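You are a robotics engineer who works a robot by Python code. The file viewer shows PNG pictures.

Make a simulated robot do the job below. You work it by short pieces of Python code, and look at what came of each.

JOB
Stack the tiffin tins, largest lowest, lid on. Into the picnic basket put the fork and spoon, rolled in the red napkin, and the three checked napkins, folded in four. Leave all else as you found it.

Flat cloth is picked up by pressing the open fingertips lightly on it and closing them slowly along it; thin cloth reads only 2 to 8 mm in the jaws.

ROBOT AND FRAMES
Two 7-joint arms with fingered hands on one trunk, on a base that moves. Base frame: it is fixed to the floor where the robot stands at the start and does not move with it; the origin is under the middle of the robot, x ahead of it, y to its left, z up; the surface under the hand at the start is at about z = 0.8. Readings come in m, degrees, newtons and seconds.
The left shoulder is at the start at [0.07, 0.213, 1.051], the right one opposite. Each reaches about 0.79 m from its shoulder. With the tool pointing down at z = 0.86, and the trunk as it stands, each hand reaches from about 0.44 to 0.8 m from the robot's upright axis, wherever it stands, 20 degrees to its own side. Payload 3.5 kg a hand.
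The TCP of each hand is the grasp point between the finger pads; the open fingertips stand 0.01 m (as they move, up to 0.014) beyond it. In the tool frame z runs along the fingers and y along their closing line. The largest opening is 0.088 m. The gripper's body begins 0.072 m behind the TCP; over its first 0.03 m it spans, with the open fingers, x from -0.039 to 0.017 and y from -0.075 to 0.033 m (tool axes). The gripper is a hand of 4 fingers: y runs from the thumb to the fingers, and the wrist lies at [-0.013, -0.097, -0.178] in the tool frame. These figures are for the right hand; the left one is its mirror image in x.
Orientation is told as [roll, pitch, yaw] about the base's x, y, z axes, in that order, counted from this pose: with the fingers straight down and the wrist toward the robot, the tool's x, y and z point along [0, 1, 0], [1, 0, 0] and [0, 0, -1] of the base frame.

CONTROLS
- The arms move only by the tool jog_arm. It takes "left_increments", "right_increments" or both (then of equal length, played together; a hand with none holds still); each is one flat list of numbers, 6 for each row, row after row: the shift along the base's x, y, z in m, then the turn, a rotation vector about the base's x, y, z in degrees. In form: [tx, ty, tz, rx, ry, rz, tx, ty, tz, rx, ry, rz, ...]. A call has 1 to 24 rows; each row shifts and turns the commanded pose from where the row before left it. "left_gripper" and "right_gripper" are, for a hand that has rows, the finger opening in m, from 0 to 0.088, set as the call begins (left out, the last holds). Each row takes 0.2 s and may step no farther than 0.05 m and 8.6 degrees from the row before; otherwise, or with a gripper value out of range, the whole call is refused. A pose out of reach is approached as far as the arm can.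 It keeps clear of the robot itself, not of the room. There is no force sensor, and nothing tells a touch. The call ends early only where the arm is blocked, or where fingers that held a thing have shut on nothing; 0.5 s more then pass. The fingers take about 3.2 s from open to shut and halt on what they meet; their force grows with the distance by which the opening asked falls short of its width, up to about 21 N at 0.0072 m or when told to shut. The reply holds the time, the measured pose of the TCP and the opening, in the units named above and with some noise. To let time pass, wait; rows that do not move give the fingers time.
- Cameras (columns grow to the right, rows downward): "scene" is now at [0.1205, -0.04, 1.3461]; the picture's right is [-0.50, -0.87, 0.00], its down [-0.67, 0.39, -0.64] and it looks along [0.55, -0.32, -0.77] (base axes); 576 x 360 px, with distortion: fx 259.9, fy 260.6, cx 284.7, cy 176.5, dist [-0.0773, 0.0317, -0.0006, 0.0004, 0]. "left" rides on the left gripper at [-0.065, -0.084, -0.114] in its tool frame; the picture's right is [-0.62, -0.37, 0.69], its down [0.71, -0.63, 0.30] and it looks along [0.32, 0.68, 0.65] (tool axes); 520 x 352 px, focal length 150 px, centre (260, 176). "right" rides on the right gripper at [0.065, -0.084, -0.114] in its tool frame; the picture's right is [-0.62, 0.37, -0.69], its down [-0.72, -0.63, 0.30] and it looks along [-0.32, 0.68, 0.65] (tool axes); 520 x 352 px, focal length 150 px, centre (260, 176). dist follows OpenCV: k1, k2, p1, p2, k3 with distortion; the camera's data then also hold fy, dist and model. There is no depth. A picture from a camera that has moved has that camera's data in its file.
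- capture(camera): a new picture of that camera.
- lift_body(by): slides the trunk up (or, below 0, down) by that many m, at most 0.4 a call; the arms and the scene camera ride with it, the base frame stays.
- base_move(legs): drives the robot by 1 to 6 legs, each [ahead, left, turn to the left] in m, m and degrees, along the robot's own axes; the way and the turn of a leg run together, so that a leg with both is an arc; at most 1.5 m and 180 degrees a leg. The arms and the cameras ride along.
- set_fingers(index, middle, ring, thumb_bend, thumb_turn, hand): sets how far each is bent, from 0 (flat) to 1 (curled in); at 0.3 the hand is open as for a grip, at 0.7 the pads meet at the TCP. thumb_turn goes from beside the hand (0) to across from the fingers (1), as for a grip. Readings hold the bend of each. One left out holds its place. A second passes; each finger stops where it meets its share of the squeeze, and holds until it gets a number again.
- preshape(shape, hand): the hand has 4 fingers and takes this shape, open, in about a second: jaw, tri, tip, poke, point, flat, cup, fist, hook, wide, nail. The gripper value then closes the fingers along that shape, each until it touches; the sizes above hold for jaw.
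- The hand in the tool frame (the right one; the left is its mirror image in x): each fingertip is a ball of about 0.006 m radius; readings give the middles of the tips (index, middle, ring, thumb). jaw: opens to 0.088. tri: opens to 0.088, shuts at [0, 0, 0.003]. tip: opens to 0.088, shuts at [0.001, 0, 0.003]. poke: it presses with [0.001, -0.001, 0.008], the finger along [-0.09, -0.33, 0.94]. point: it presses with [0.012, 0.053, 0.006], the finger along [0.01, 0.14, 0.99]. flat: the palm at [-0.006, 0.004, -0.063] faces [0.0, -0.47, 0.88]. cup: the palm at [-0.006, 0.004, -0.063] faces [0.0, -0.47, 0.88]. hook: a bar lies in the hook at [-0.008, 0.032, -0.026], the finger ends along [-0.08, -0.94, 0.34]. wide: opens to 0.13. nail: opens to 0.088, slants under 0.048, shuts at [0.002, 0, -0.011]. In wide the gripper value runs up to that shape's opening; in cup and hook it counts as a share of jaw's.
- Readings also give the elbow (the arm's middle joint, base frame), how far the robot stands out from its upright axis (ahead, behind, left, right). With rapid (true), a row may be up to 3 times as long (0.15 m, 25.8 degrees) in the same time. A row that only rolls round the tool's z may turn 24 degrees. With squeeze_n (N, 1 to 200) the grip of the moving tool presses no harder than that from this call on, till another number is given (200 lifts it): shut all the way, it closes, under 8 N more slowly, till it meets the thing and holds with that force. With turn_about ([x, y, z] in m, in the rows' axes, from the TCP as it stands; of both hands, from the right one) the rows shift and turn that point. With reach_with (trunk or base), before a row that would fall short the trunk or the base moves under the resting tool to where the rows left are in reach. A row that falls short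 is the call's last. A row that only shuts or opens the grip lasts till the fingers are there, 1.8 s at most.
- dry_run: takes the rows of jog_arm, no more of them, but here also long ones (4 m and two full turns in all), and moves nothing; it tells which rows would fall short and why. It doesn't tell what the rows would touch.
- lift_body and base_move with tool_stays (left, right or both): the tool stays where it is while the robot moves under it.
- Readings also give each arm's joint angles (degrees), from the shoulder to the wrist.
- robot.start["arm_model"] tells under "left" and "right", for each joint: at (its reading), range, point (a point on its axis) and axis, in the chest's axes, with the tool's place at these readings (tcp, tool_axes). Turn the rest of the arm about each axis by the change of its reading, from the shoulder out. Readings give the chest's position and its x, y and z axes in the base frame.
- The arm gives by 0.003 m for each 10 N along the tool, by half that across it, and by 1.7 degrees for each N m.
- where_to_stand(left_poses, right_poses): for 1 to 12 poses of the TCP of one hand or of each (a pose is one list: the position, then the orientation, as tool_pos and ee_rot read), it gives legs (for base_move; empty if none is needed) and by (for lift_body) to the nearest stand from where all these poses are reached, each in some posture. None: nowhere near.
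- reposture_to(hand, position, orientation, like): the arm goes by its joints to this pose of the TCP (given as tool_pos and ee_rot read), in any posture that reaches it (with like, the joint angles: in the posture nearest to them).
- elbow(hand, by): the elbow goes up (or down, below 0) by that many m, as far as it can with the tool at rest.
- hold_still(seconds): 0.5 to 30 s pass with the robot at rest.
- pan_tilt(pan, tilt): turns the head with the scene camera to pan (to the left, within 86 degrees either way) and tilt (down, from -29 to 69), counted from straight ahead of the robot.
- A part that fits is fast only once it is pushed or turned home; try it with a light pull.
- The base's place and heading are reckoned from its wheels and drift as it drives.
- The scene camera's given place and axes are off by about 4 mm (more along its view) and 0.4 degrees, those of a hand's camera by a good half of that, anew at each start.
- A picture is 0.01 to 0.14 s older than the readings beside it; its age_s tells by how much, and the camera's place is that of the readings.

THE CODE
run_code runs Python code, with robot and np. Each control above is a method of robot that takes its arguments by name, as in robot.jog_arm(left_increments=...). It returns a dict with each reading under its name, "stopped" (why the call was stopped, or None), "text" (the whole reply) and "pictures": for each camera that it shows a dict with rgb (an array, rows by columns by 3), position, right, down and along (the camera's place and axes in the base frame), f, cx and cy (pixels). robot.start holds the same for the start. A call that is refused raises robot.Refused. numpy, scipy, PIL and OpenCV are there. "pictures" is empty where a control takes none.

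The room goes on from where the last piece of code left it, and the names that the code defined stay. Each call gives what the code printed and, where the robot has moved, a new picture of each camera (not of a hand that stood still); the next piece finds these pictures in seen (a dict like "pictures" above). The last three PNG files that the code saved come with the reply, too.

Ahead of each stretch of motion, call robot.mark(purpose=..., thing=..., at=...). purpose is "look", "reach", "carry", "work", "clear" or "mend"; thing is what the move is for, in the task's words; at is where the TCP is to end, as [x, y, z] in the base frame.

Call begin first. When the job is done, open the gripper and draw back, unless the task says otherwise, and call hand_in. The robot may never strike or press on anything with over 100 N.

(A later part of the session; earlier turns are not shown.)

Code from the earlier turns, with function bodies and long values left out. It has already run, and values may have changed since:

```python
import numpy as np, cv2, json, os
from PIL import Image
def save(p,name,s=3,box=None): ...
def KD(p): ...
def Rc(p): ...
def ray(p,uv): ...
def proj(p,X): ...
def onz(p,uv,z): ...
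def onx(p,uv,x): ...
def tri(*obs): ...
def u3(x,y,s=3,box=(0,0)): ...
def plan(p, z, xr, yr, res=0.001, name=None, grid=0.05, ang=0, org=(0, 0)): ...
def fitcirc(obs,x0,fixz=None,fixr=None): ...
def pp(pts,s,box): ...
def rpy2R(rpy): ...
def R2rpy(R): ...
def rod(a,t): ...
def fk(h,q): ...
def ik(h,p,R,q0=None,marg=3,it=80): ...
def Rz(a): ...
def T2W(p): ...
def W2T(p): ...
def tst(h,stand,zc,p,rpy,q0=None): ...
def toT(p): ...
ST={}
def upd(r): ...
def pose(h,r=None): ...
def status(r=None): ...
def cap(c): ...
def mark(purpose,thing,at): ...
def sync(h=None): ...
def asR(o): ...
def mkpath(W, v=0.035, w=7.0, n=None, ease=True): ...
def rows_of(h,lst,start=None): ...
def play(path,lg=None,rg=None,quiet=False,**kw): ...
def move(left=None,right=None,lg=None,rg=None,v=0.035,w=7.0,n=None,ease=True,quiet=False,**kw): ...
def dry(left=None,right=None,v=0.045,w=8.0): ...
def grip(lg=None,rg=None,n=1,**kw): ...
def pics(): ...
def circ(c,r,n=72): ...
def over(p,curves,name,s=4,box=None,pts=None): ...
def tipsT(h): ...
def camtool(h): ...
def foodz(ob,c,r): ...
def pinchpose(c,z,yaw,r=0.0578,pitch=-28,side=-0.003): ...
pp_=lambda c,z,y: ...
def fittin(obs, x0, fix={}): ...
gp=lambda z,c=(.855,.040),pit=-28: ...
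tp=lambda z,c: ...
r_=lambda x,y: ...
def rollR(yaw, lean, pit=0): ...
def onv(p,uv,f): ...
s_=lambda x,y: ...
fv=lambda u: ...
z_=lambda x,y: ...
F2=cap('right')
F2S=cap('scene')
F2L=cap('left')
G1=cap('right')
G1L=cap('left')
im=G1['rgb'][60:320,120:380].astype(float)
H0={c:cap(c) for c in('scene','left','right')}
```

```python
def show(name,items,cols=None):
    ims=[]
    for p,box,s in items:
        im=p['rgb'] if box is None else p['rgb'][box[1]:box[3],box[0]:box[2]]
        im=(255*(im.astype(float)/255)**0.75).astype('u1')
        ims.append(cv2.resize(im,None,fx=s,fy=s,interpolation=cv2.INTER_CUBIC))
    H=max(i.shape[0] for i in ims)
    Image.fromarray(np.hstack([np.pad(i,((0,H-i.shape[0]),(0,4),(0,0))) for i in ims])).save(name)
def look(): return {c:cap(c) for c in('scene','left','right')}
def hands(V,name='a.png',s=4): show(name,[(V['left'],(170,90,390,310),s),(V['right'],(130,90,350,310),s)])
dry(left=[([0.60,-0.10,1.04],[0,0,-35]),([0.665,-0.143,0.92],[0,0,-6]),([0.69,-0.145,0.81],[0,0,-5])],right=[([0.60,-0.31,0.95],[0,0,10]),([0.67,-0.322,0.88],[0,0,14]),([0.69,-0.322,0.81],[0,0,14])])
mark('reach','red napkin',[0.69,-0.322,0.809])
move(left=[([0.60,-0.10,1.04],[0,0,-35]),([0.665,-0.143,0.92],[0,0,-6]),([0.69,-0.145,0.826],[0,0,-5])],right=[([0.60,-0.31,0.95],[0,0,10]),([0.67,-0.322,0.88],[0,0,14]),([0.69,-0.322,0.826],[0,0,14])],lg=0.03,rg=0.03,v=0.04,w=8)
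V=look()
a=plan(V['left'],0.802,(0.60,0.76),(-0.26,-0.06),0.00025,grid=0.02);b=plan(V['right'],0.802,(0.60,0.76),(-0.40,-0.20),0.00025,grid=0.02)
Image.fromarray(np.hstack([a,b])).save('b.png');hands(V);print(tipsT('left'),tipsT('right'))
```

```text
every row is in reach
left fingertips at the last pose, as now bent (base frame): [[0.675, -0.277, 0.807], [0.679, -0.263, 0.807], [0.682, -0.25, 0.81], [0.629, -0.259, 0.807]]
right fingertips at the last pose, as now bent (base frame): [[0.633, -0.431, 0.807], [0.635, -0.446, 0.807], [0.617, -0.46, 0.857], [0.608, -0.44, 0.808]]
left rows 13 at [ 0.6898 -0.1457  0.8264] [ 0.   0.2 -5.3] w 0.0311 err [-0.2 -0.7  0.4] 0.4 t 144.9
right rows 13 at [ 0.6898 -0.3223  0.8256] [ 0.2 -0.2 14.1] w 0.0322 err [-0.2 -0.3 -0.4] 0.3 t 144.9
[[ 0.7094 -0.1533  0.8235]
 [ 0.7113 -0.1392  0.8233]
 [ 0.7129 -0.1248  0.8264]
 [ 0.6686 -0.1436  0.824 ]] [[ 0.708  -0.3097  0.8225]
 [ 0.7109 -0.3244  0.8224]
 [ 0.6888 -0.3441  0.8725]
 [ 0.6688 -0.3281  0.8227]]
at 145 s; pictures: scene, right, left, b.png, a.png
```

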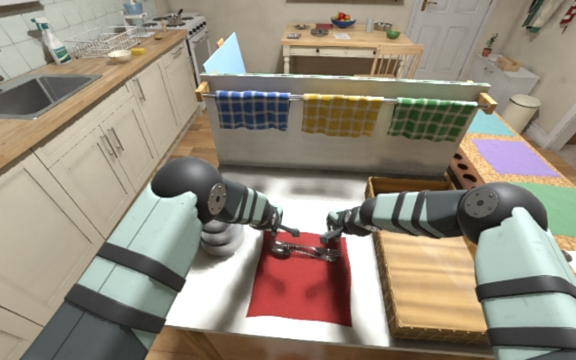

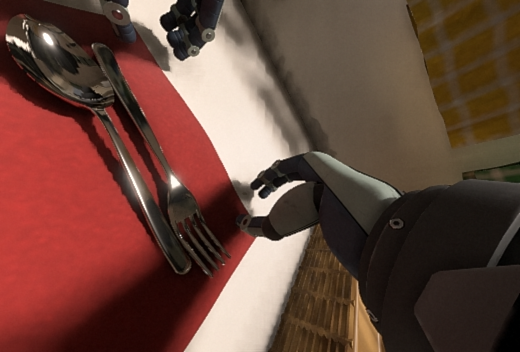

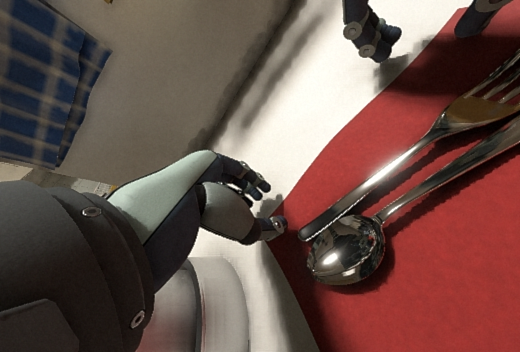

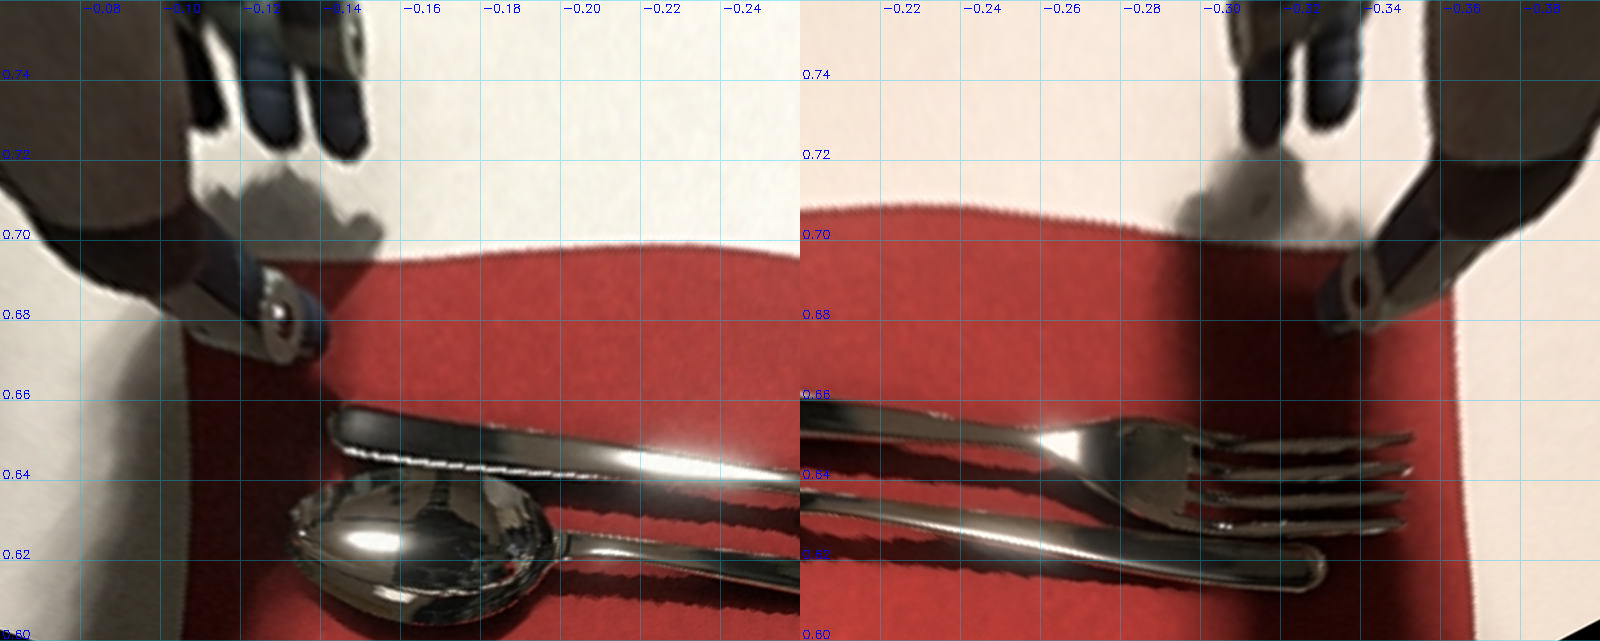

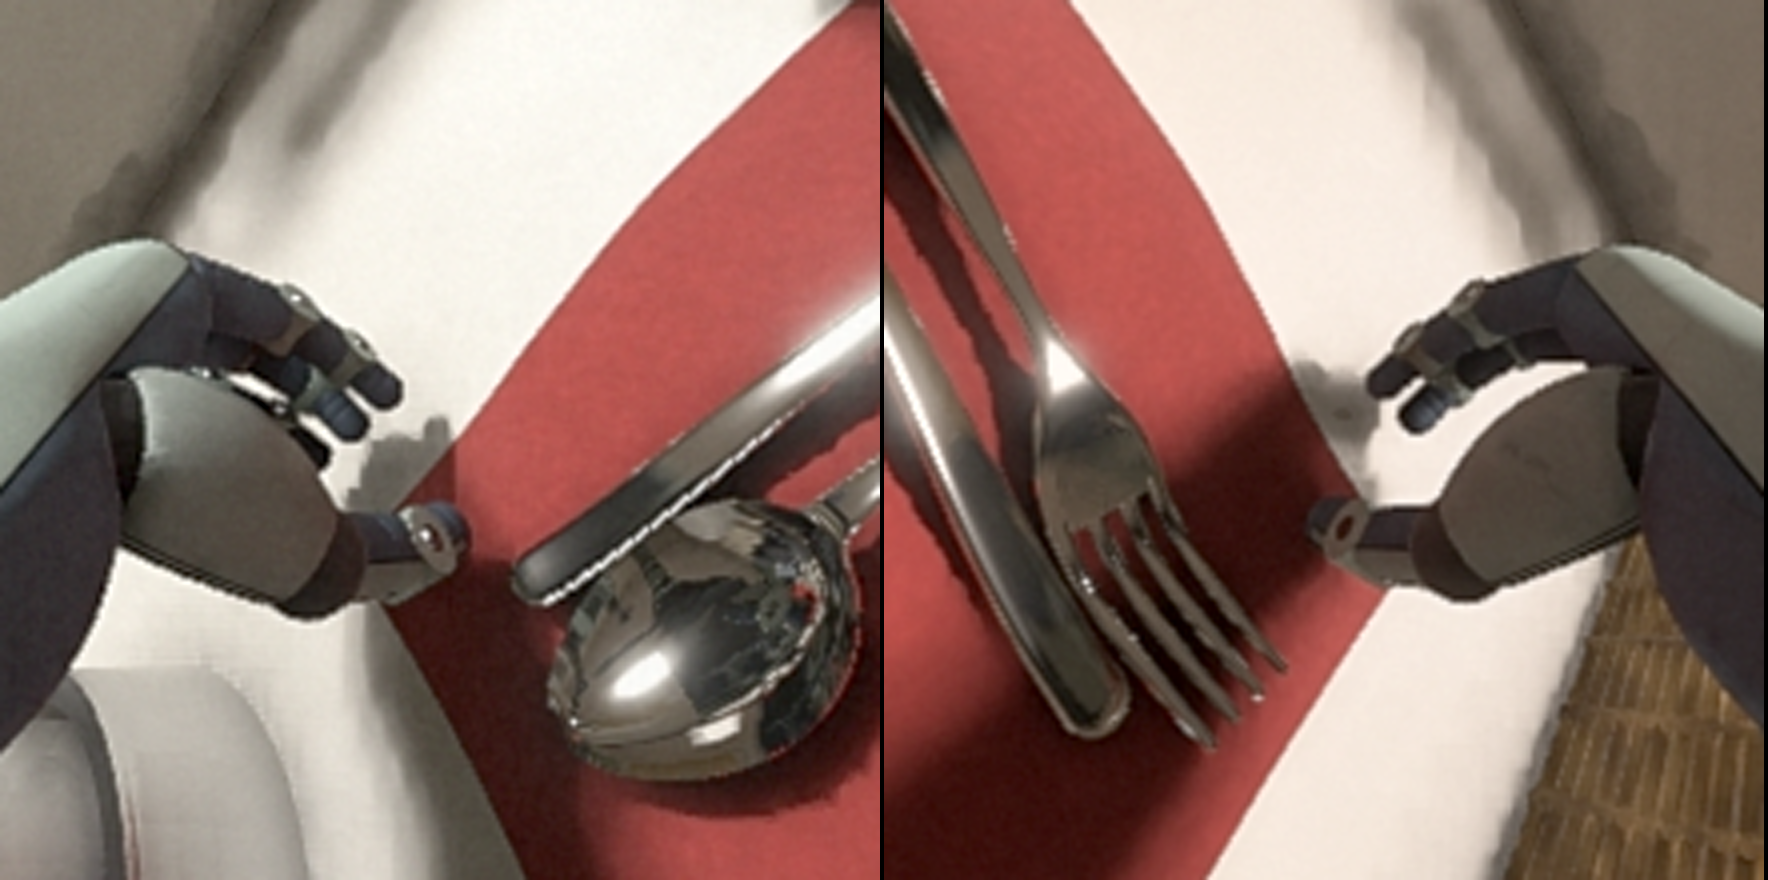

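```python
move(left=[([0.690,-0.145,0.809],None)],right=[([0.692,-0.322,0.809],None)],v=0.007)
print(tipsT('left'),tipsT('right'))
```

```text
left rows 4 at [ 0.6895 -0.1454  0.8104] [-0.   0.1 -5.3] w 0.0315 err [-0.5 -0.4  1.4] 0.3 t 146.2
right rows 4 at [ 0.6927 -0.3219  0.8119] [ 0.3 -0.2 14.1] w 0.0325 err [0.7 0.1 2.9] 0.4 t 146.2
[[ 0.7091 -0.1529  0.8076]
 [ 0.711  -0.1388  0.8074]
 [ 0.7127 -0.1244  0.8105]
 [ 0.6676 -0.1433  0.8084]] [[ 0.7108 -0.3093  0.8088]
 [ 0.7138 -0.324   0.8087]
 [ 0.6917 -0.3438  0.8588]
 [ 0.6716 -0.3277  0.809 ]]
at 146 s; pictures: scene, right, left
```

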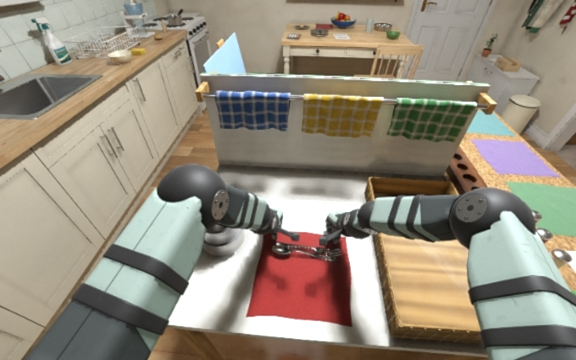

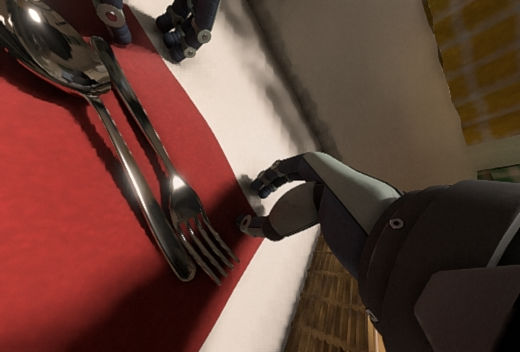

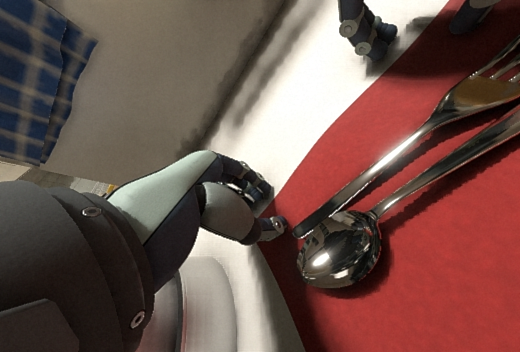

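```python
mark('work','red napkin',[0.63,-0.322,0.83])
move(left=[([0.682,-0.1445,0.809],None)],right=[([0.684,-0.324,0.8105],None)],lg=0.0,rg=0.0,n=7,squeeze_n=10)
print(ST['left_fingertips'],ST['right_fingertips'])
V=look();hands(V,'a.png')
move(left=[([0.676,-0.144,0.828],None)],right=[([0.678,-0.325,0.829],None)],v=0.007)
print(ST['left_fingertips'],ST['right_fingertips'])
V=look();hands(V,'b.png')
```

```text
left rows 7 at [ 0.6837 -0.1456  0.8119] [ 0.  -0.1 -5.3] w 0.0 err [ 1.7 -1.1  2.9] 0.3 t 149.5
right rows 7 at [ 0.6853 -0.324   0.8119] [ 0.4 -0.4 14.1] w 0.0 err [1.3 0.  1.4] 0.6 t 149.5
[[-0.0031, 0.0004, 0.0029], [0.0089, 0.0023, 0.004], [0.0234, -0.0007, 0.0001], [-0.0001, -0.0053, 0.0029]] [[0.0079, 0.0008, 0.0029], [-0.0091, 0.0014, 0.002], [-0.0202, -0.0028, -0.0551], [0.0002, -0.0004, 0.0013]]
left rows 4 at [ 0.6767 -0.145   0.8281] [-0.   0.2 -5.2] w 0.0 err [ 0.7 -1.   0.1] 0.3 t 151.6
right rows 4 at [ 0.6782 -0.3246  0.8286] [ 0.2 -0.2 14.1] w 0.0 err [ 0.2  0.4 -0.4] 0.3 t 151.6
[[-0.0035, 0.0008, 0.0029], [0.0092, 0.0015, 0.0041], [0.0234, -0.0007, 0.0001], [-0.0001, -0.0053, 0.0029]] [[0.0061, 0.0009, 0.0025], [-0.0084, 0.002, 0.0019], [-0.0208, -0.0044, -0.0512], [0.0006, -0.0044, 0.0007]]
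at 152 s; pictures: scene, right, left, a.png, b.png
```

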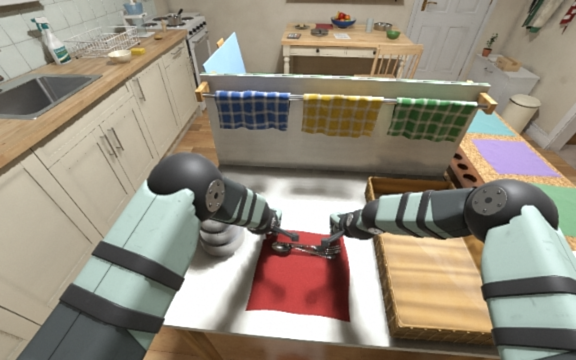

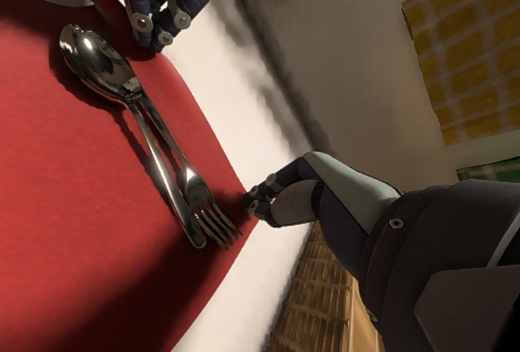

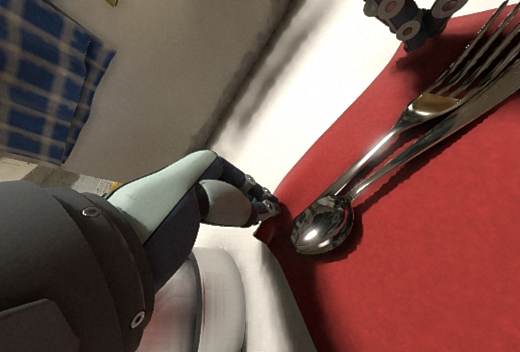

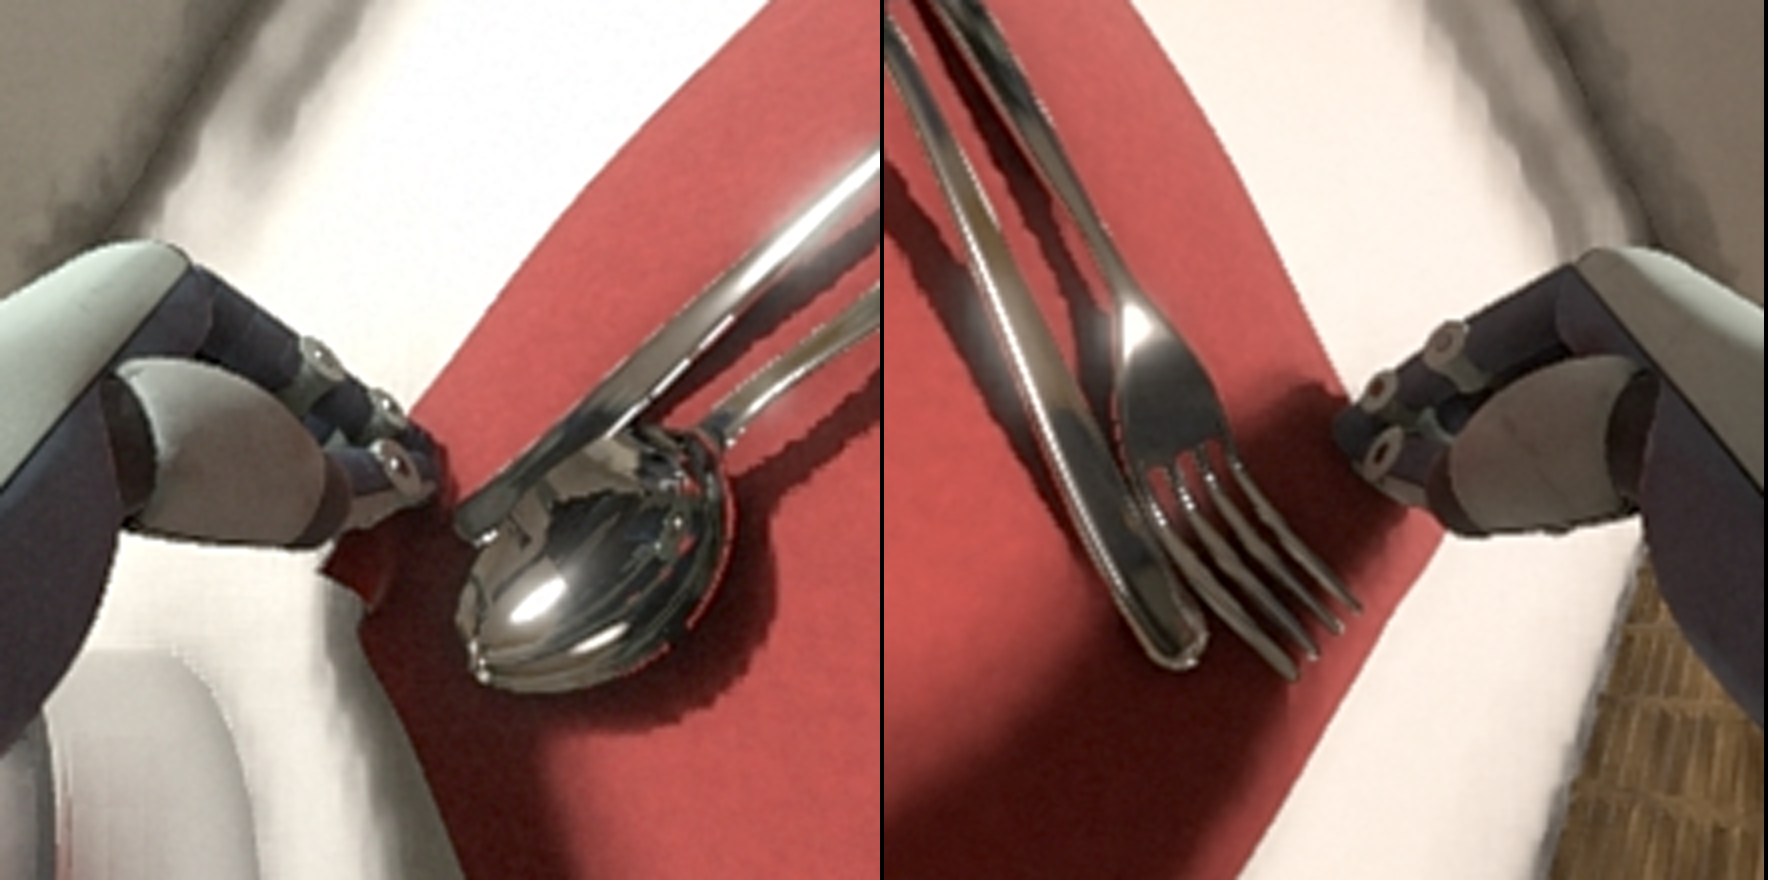

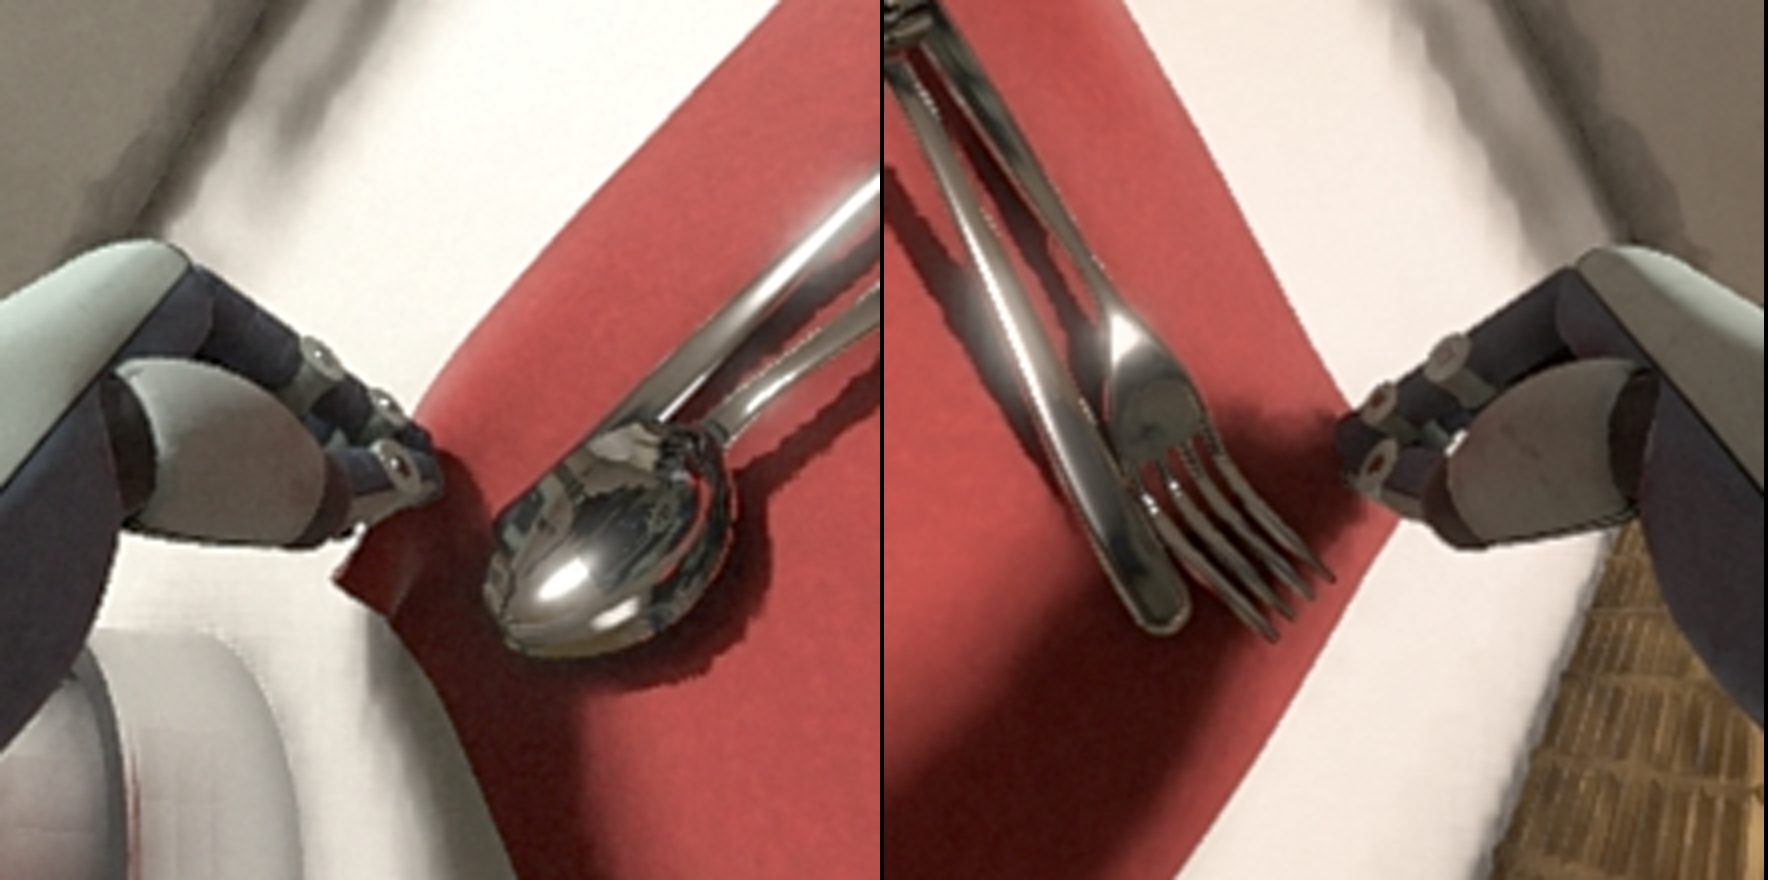

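```python
show('a.png',[(V['right'],(40,0,260,140),4),(V['left'],(320,0,520,140),4)])
show('b.png',[(V['scene'],(240,205,370,330),8)])
show('c.png',[(V['left'],(235,170,315,260),10),(V['right'],(205,170,285,260),10)])
```

```text
at 152 s; pictures: a.png, b.png, c.png
```

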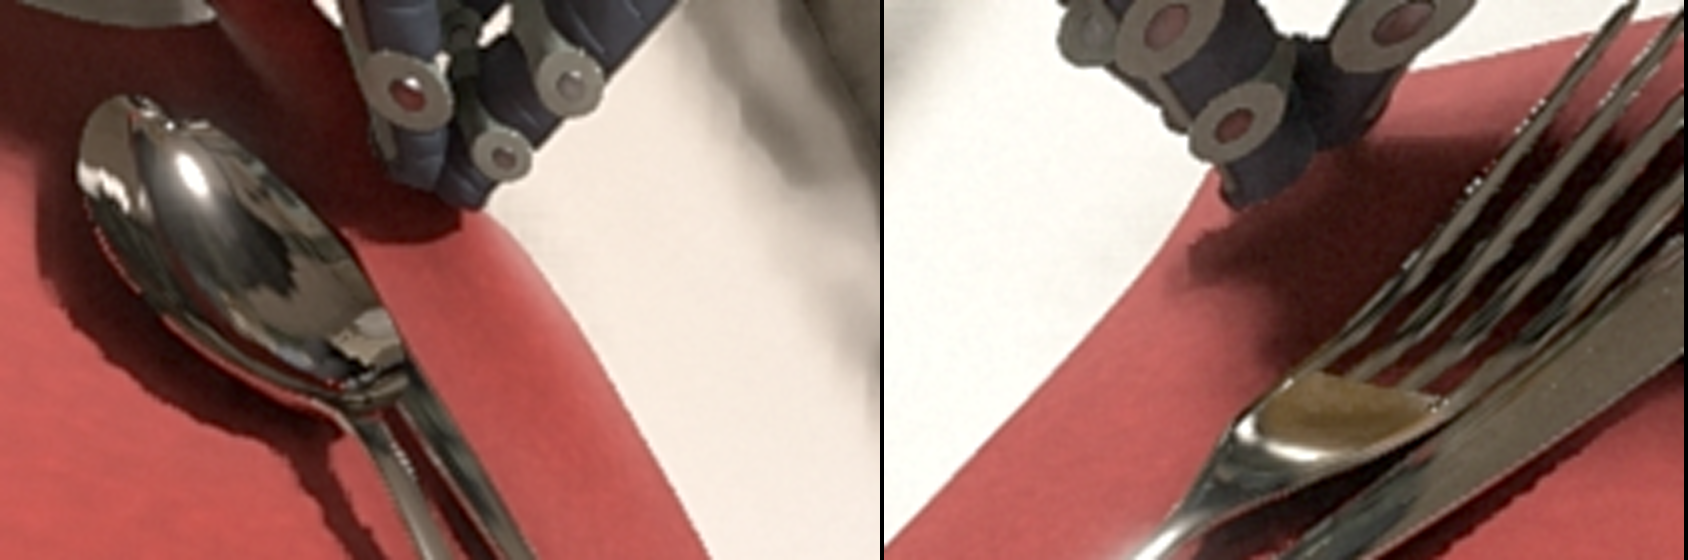

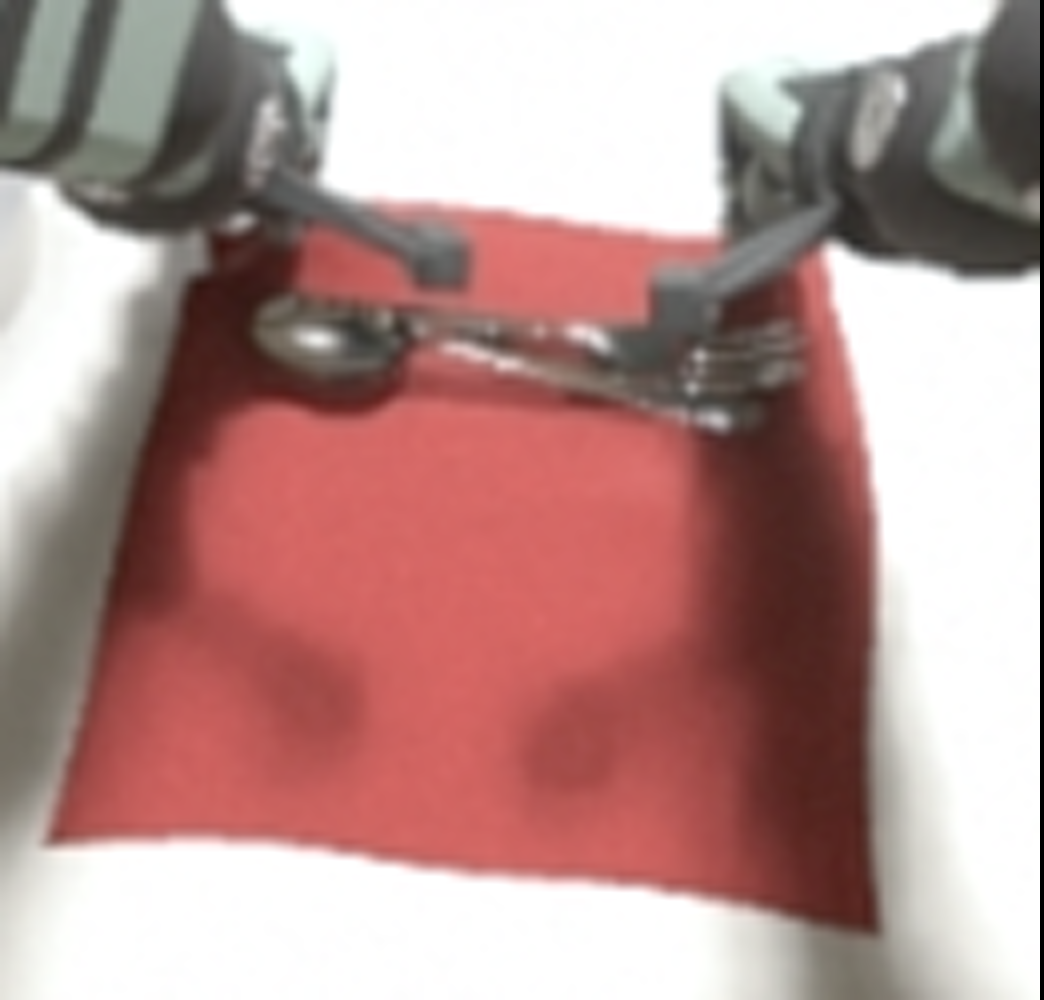

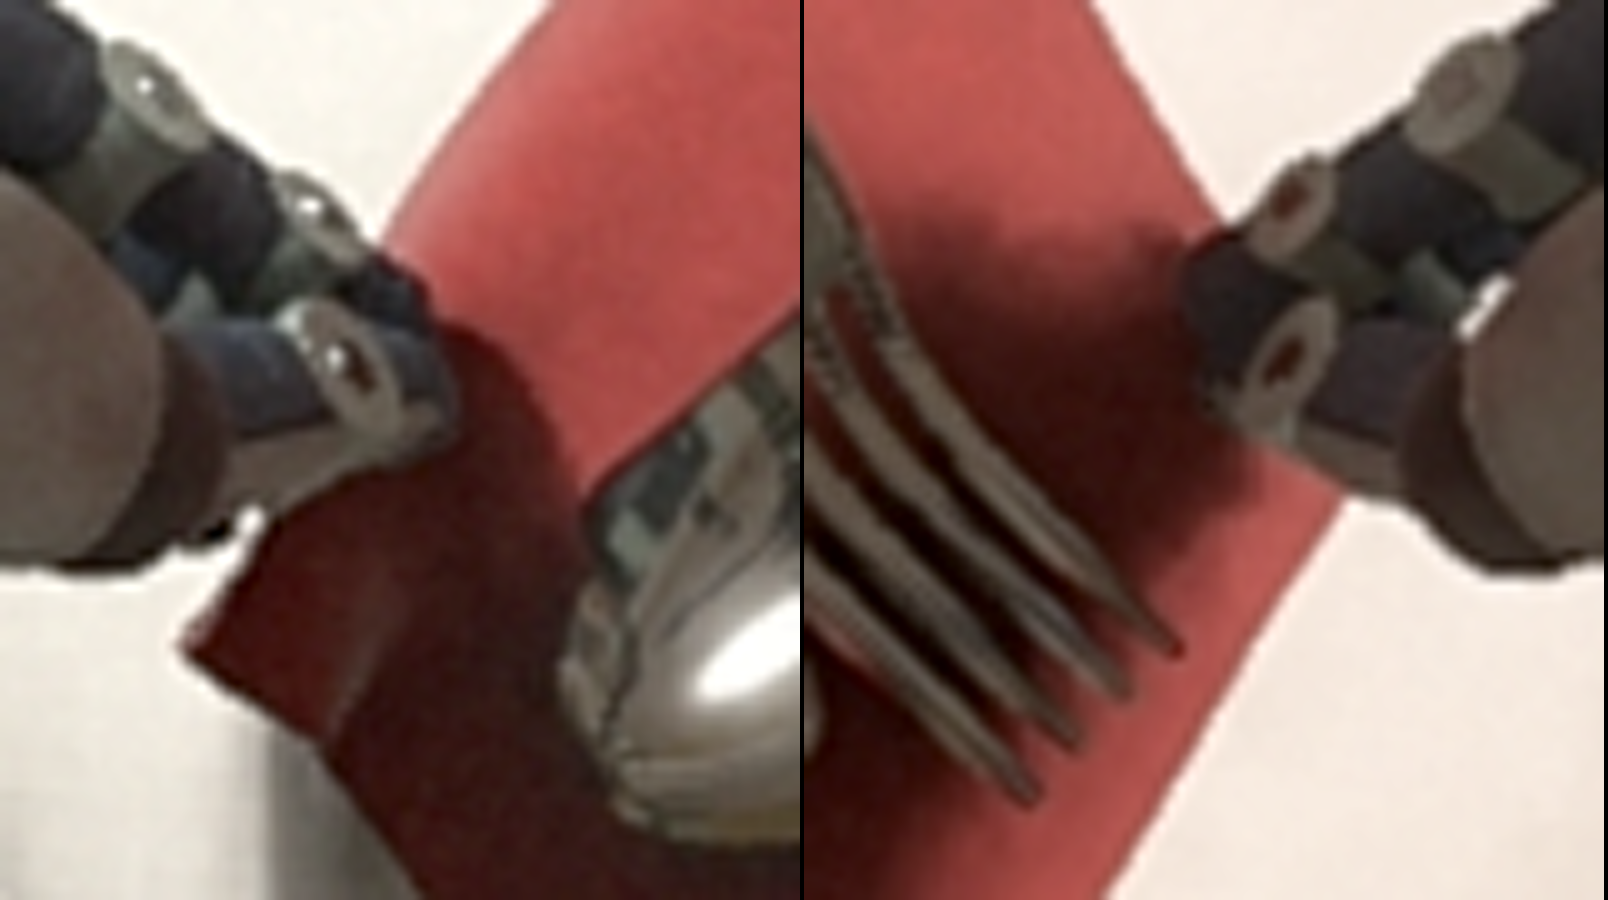

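```python
a=plan(V['left'],0.802,(0.60,0.76),(-0.36,-0.06),0.00035,grid=0.02);b=plan(V['right'],0.802,(0.60,0.76),(-0.40,-0.10),0.00035,grid=0.02)
Image.fromarray(np.vstack([a,b])).save('a.png')
```

```text
at 152 s; pictures: a.png
```

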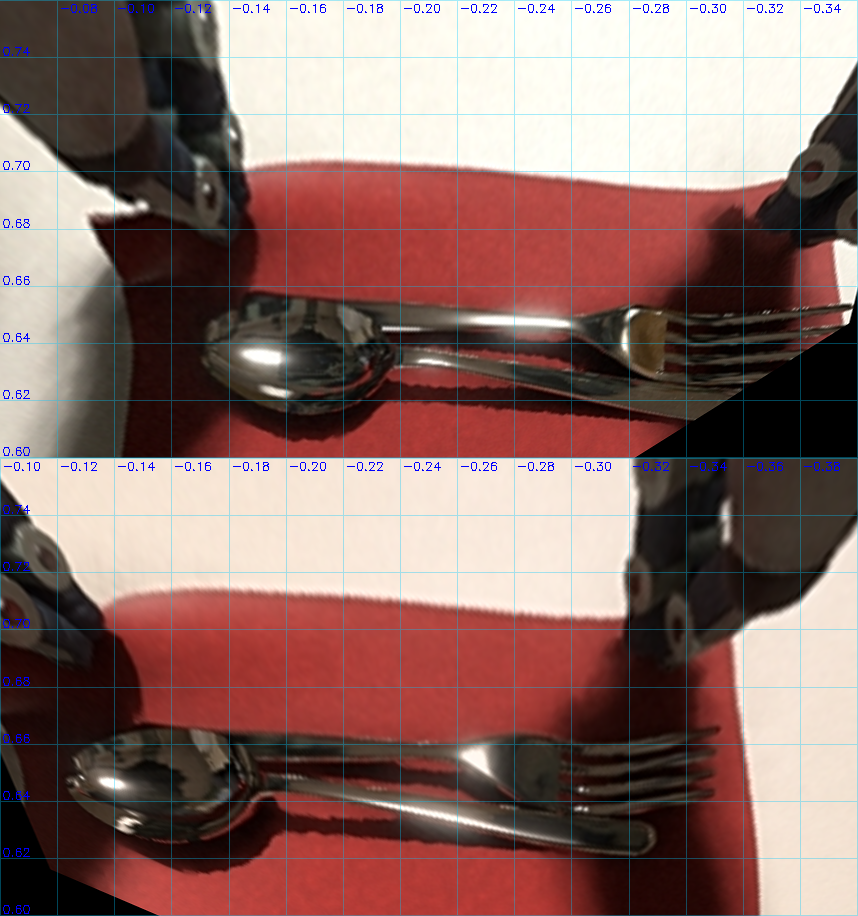

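```python
mark('mend','red napkin',[0.697,-0.31,0.81])
move(left=[([0.668,-0.144,0.833],None)],right=[([0.697,-0.308,0.824],[0,4,12])],rg=0.034,n=5,squeeze_n=200)
V=look();hands(V,'a.png');show('b.png',[(V['right'],(40,0,260,140),4),(V['left'],(320,0,520,140),4)])
```

```text
left rows 5 at [ 0.6676 -0.145   0.833 ] [-0.   0.2 -5.2] w 0.0 err [-0.4 -1.  -0. ] 0.3 t 153.1
right rows 5 at [ 0.6962 -0.3078  0.8236] [ 0.2  3.9 12.3] w 0.0336 err [-0.8  0.2 -0.4] 0.4 t 153.1
at 153 s; pictures: scene, right, left, a.png, b.png
```

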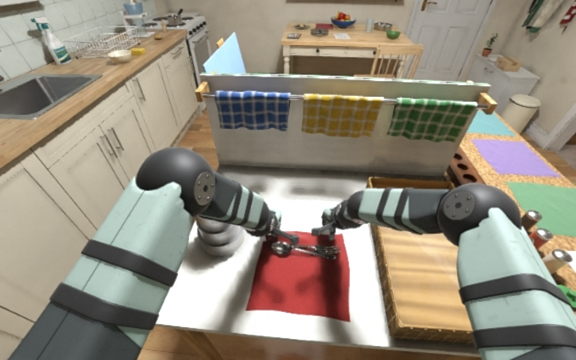

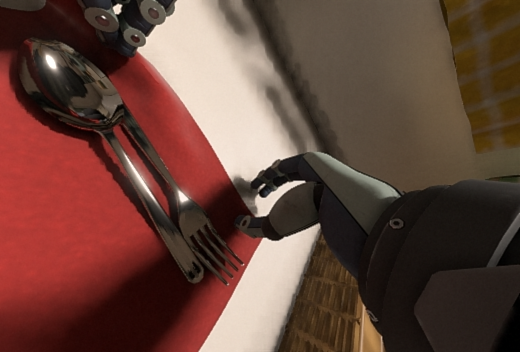

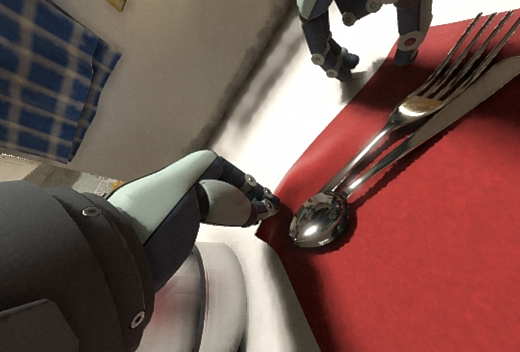

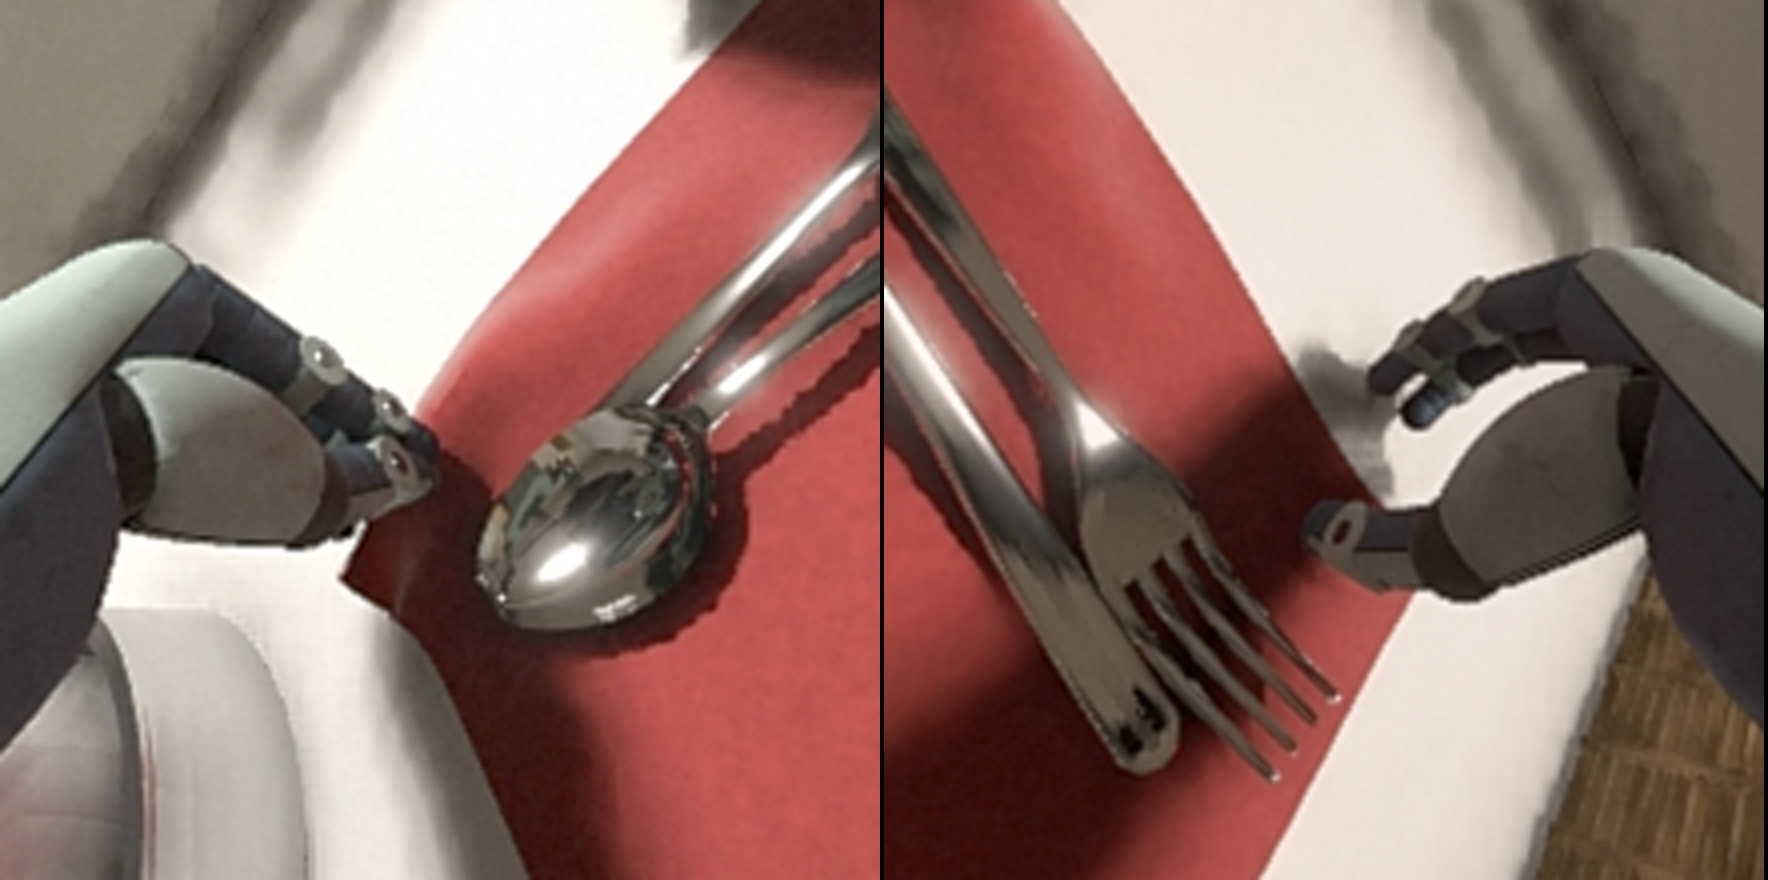

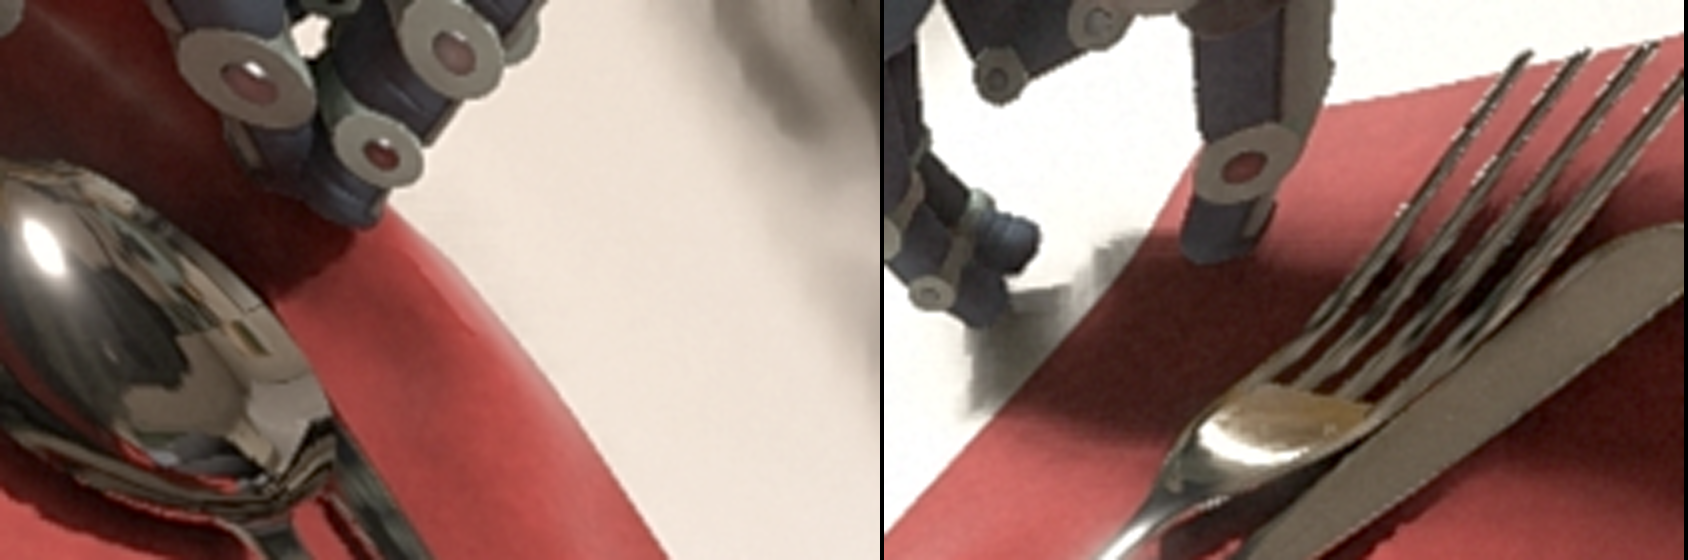

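```python
move(right=[([0.696,-0.308,0.8095],None)],v=0.007)
move(right=[([0.686,-0.310,0.8092],[0,2,12])],rg=0.0,n=7,squeeze_n=10)
print(ST['right_fingertips'])
V1=look()
mark('work','red napkin',[0.625,-0.312,0.83])
move(right=[([0.680,-0.311,0.83],[0,0,12])],v=0.007)
print(ST['right_fingertips'])
V=look()
show('a.png',[(V1['right'],(170,120,330,280),5),(V['right'],(170,120,330,280),5)]);show('b.png',[(V1['left'],(300,0,480,140),5),(V['left'],(300,0,480,140),5)])
```

```text
right rows 4 at [ 0.6969 -0.3071  0.8129] [ 0.2  3.4 12.2] w 0.0339 err [0.9 0.9 3.4] 0.7 t 154.4
right rows 7 at [ 0.6873 -0.309   0.813 ] [ 0.4  1.6 11.9] w 0.0 err [1.3 1.  3.8] 0.6 t 156.2
[[0.0078, 0.0052, 0.0044], [-0.0077, 0.0027, 0.0036], [-0.0212, -0.0065, -0.0459], [-0.0006, -0.0073, 0.0037]]
right rows 5 at [ 0.6792 -0.3113  0.829 ] [ 0.1 -0.2 11.9] w 0.0 err [-0.8 -0.3 -1. ] 0.2 t 157.7
[[0.0084, 0.0034, 0.0051], [-0.0066, 0.0016, 0.0032], [-0.0214, -0.0064, -0.0493], [-0.0003, -0.0046, 0.0033]]
at 158 s; pictures: scene, right, a.png, b.png
```

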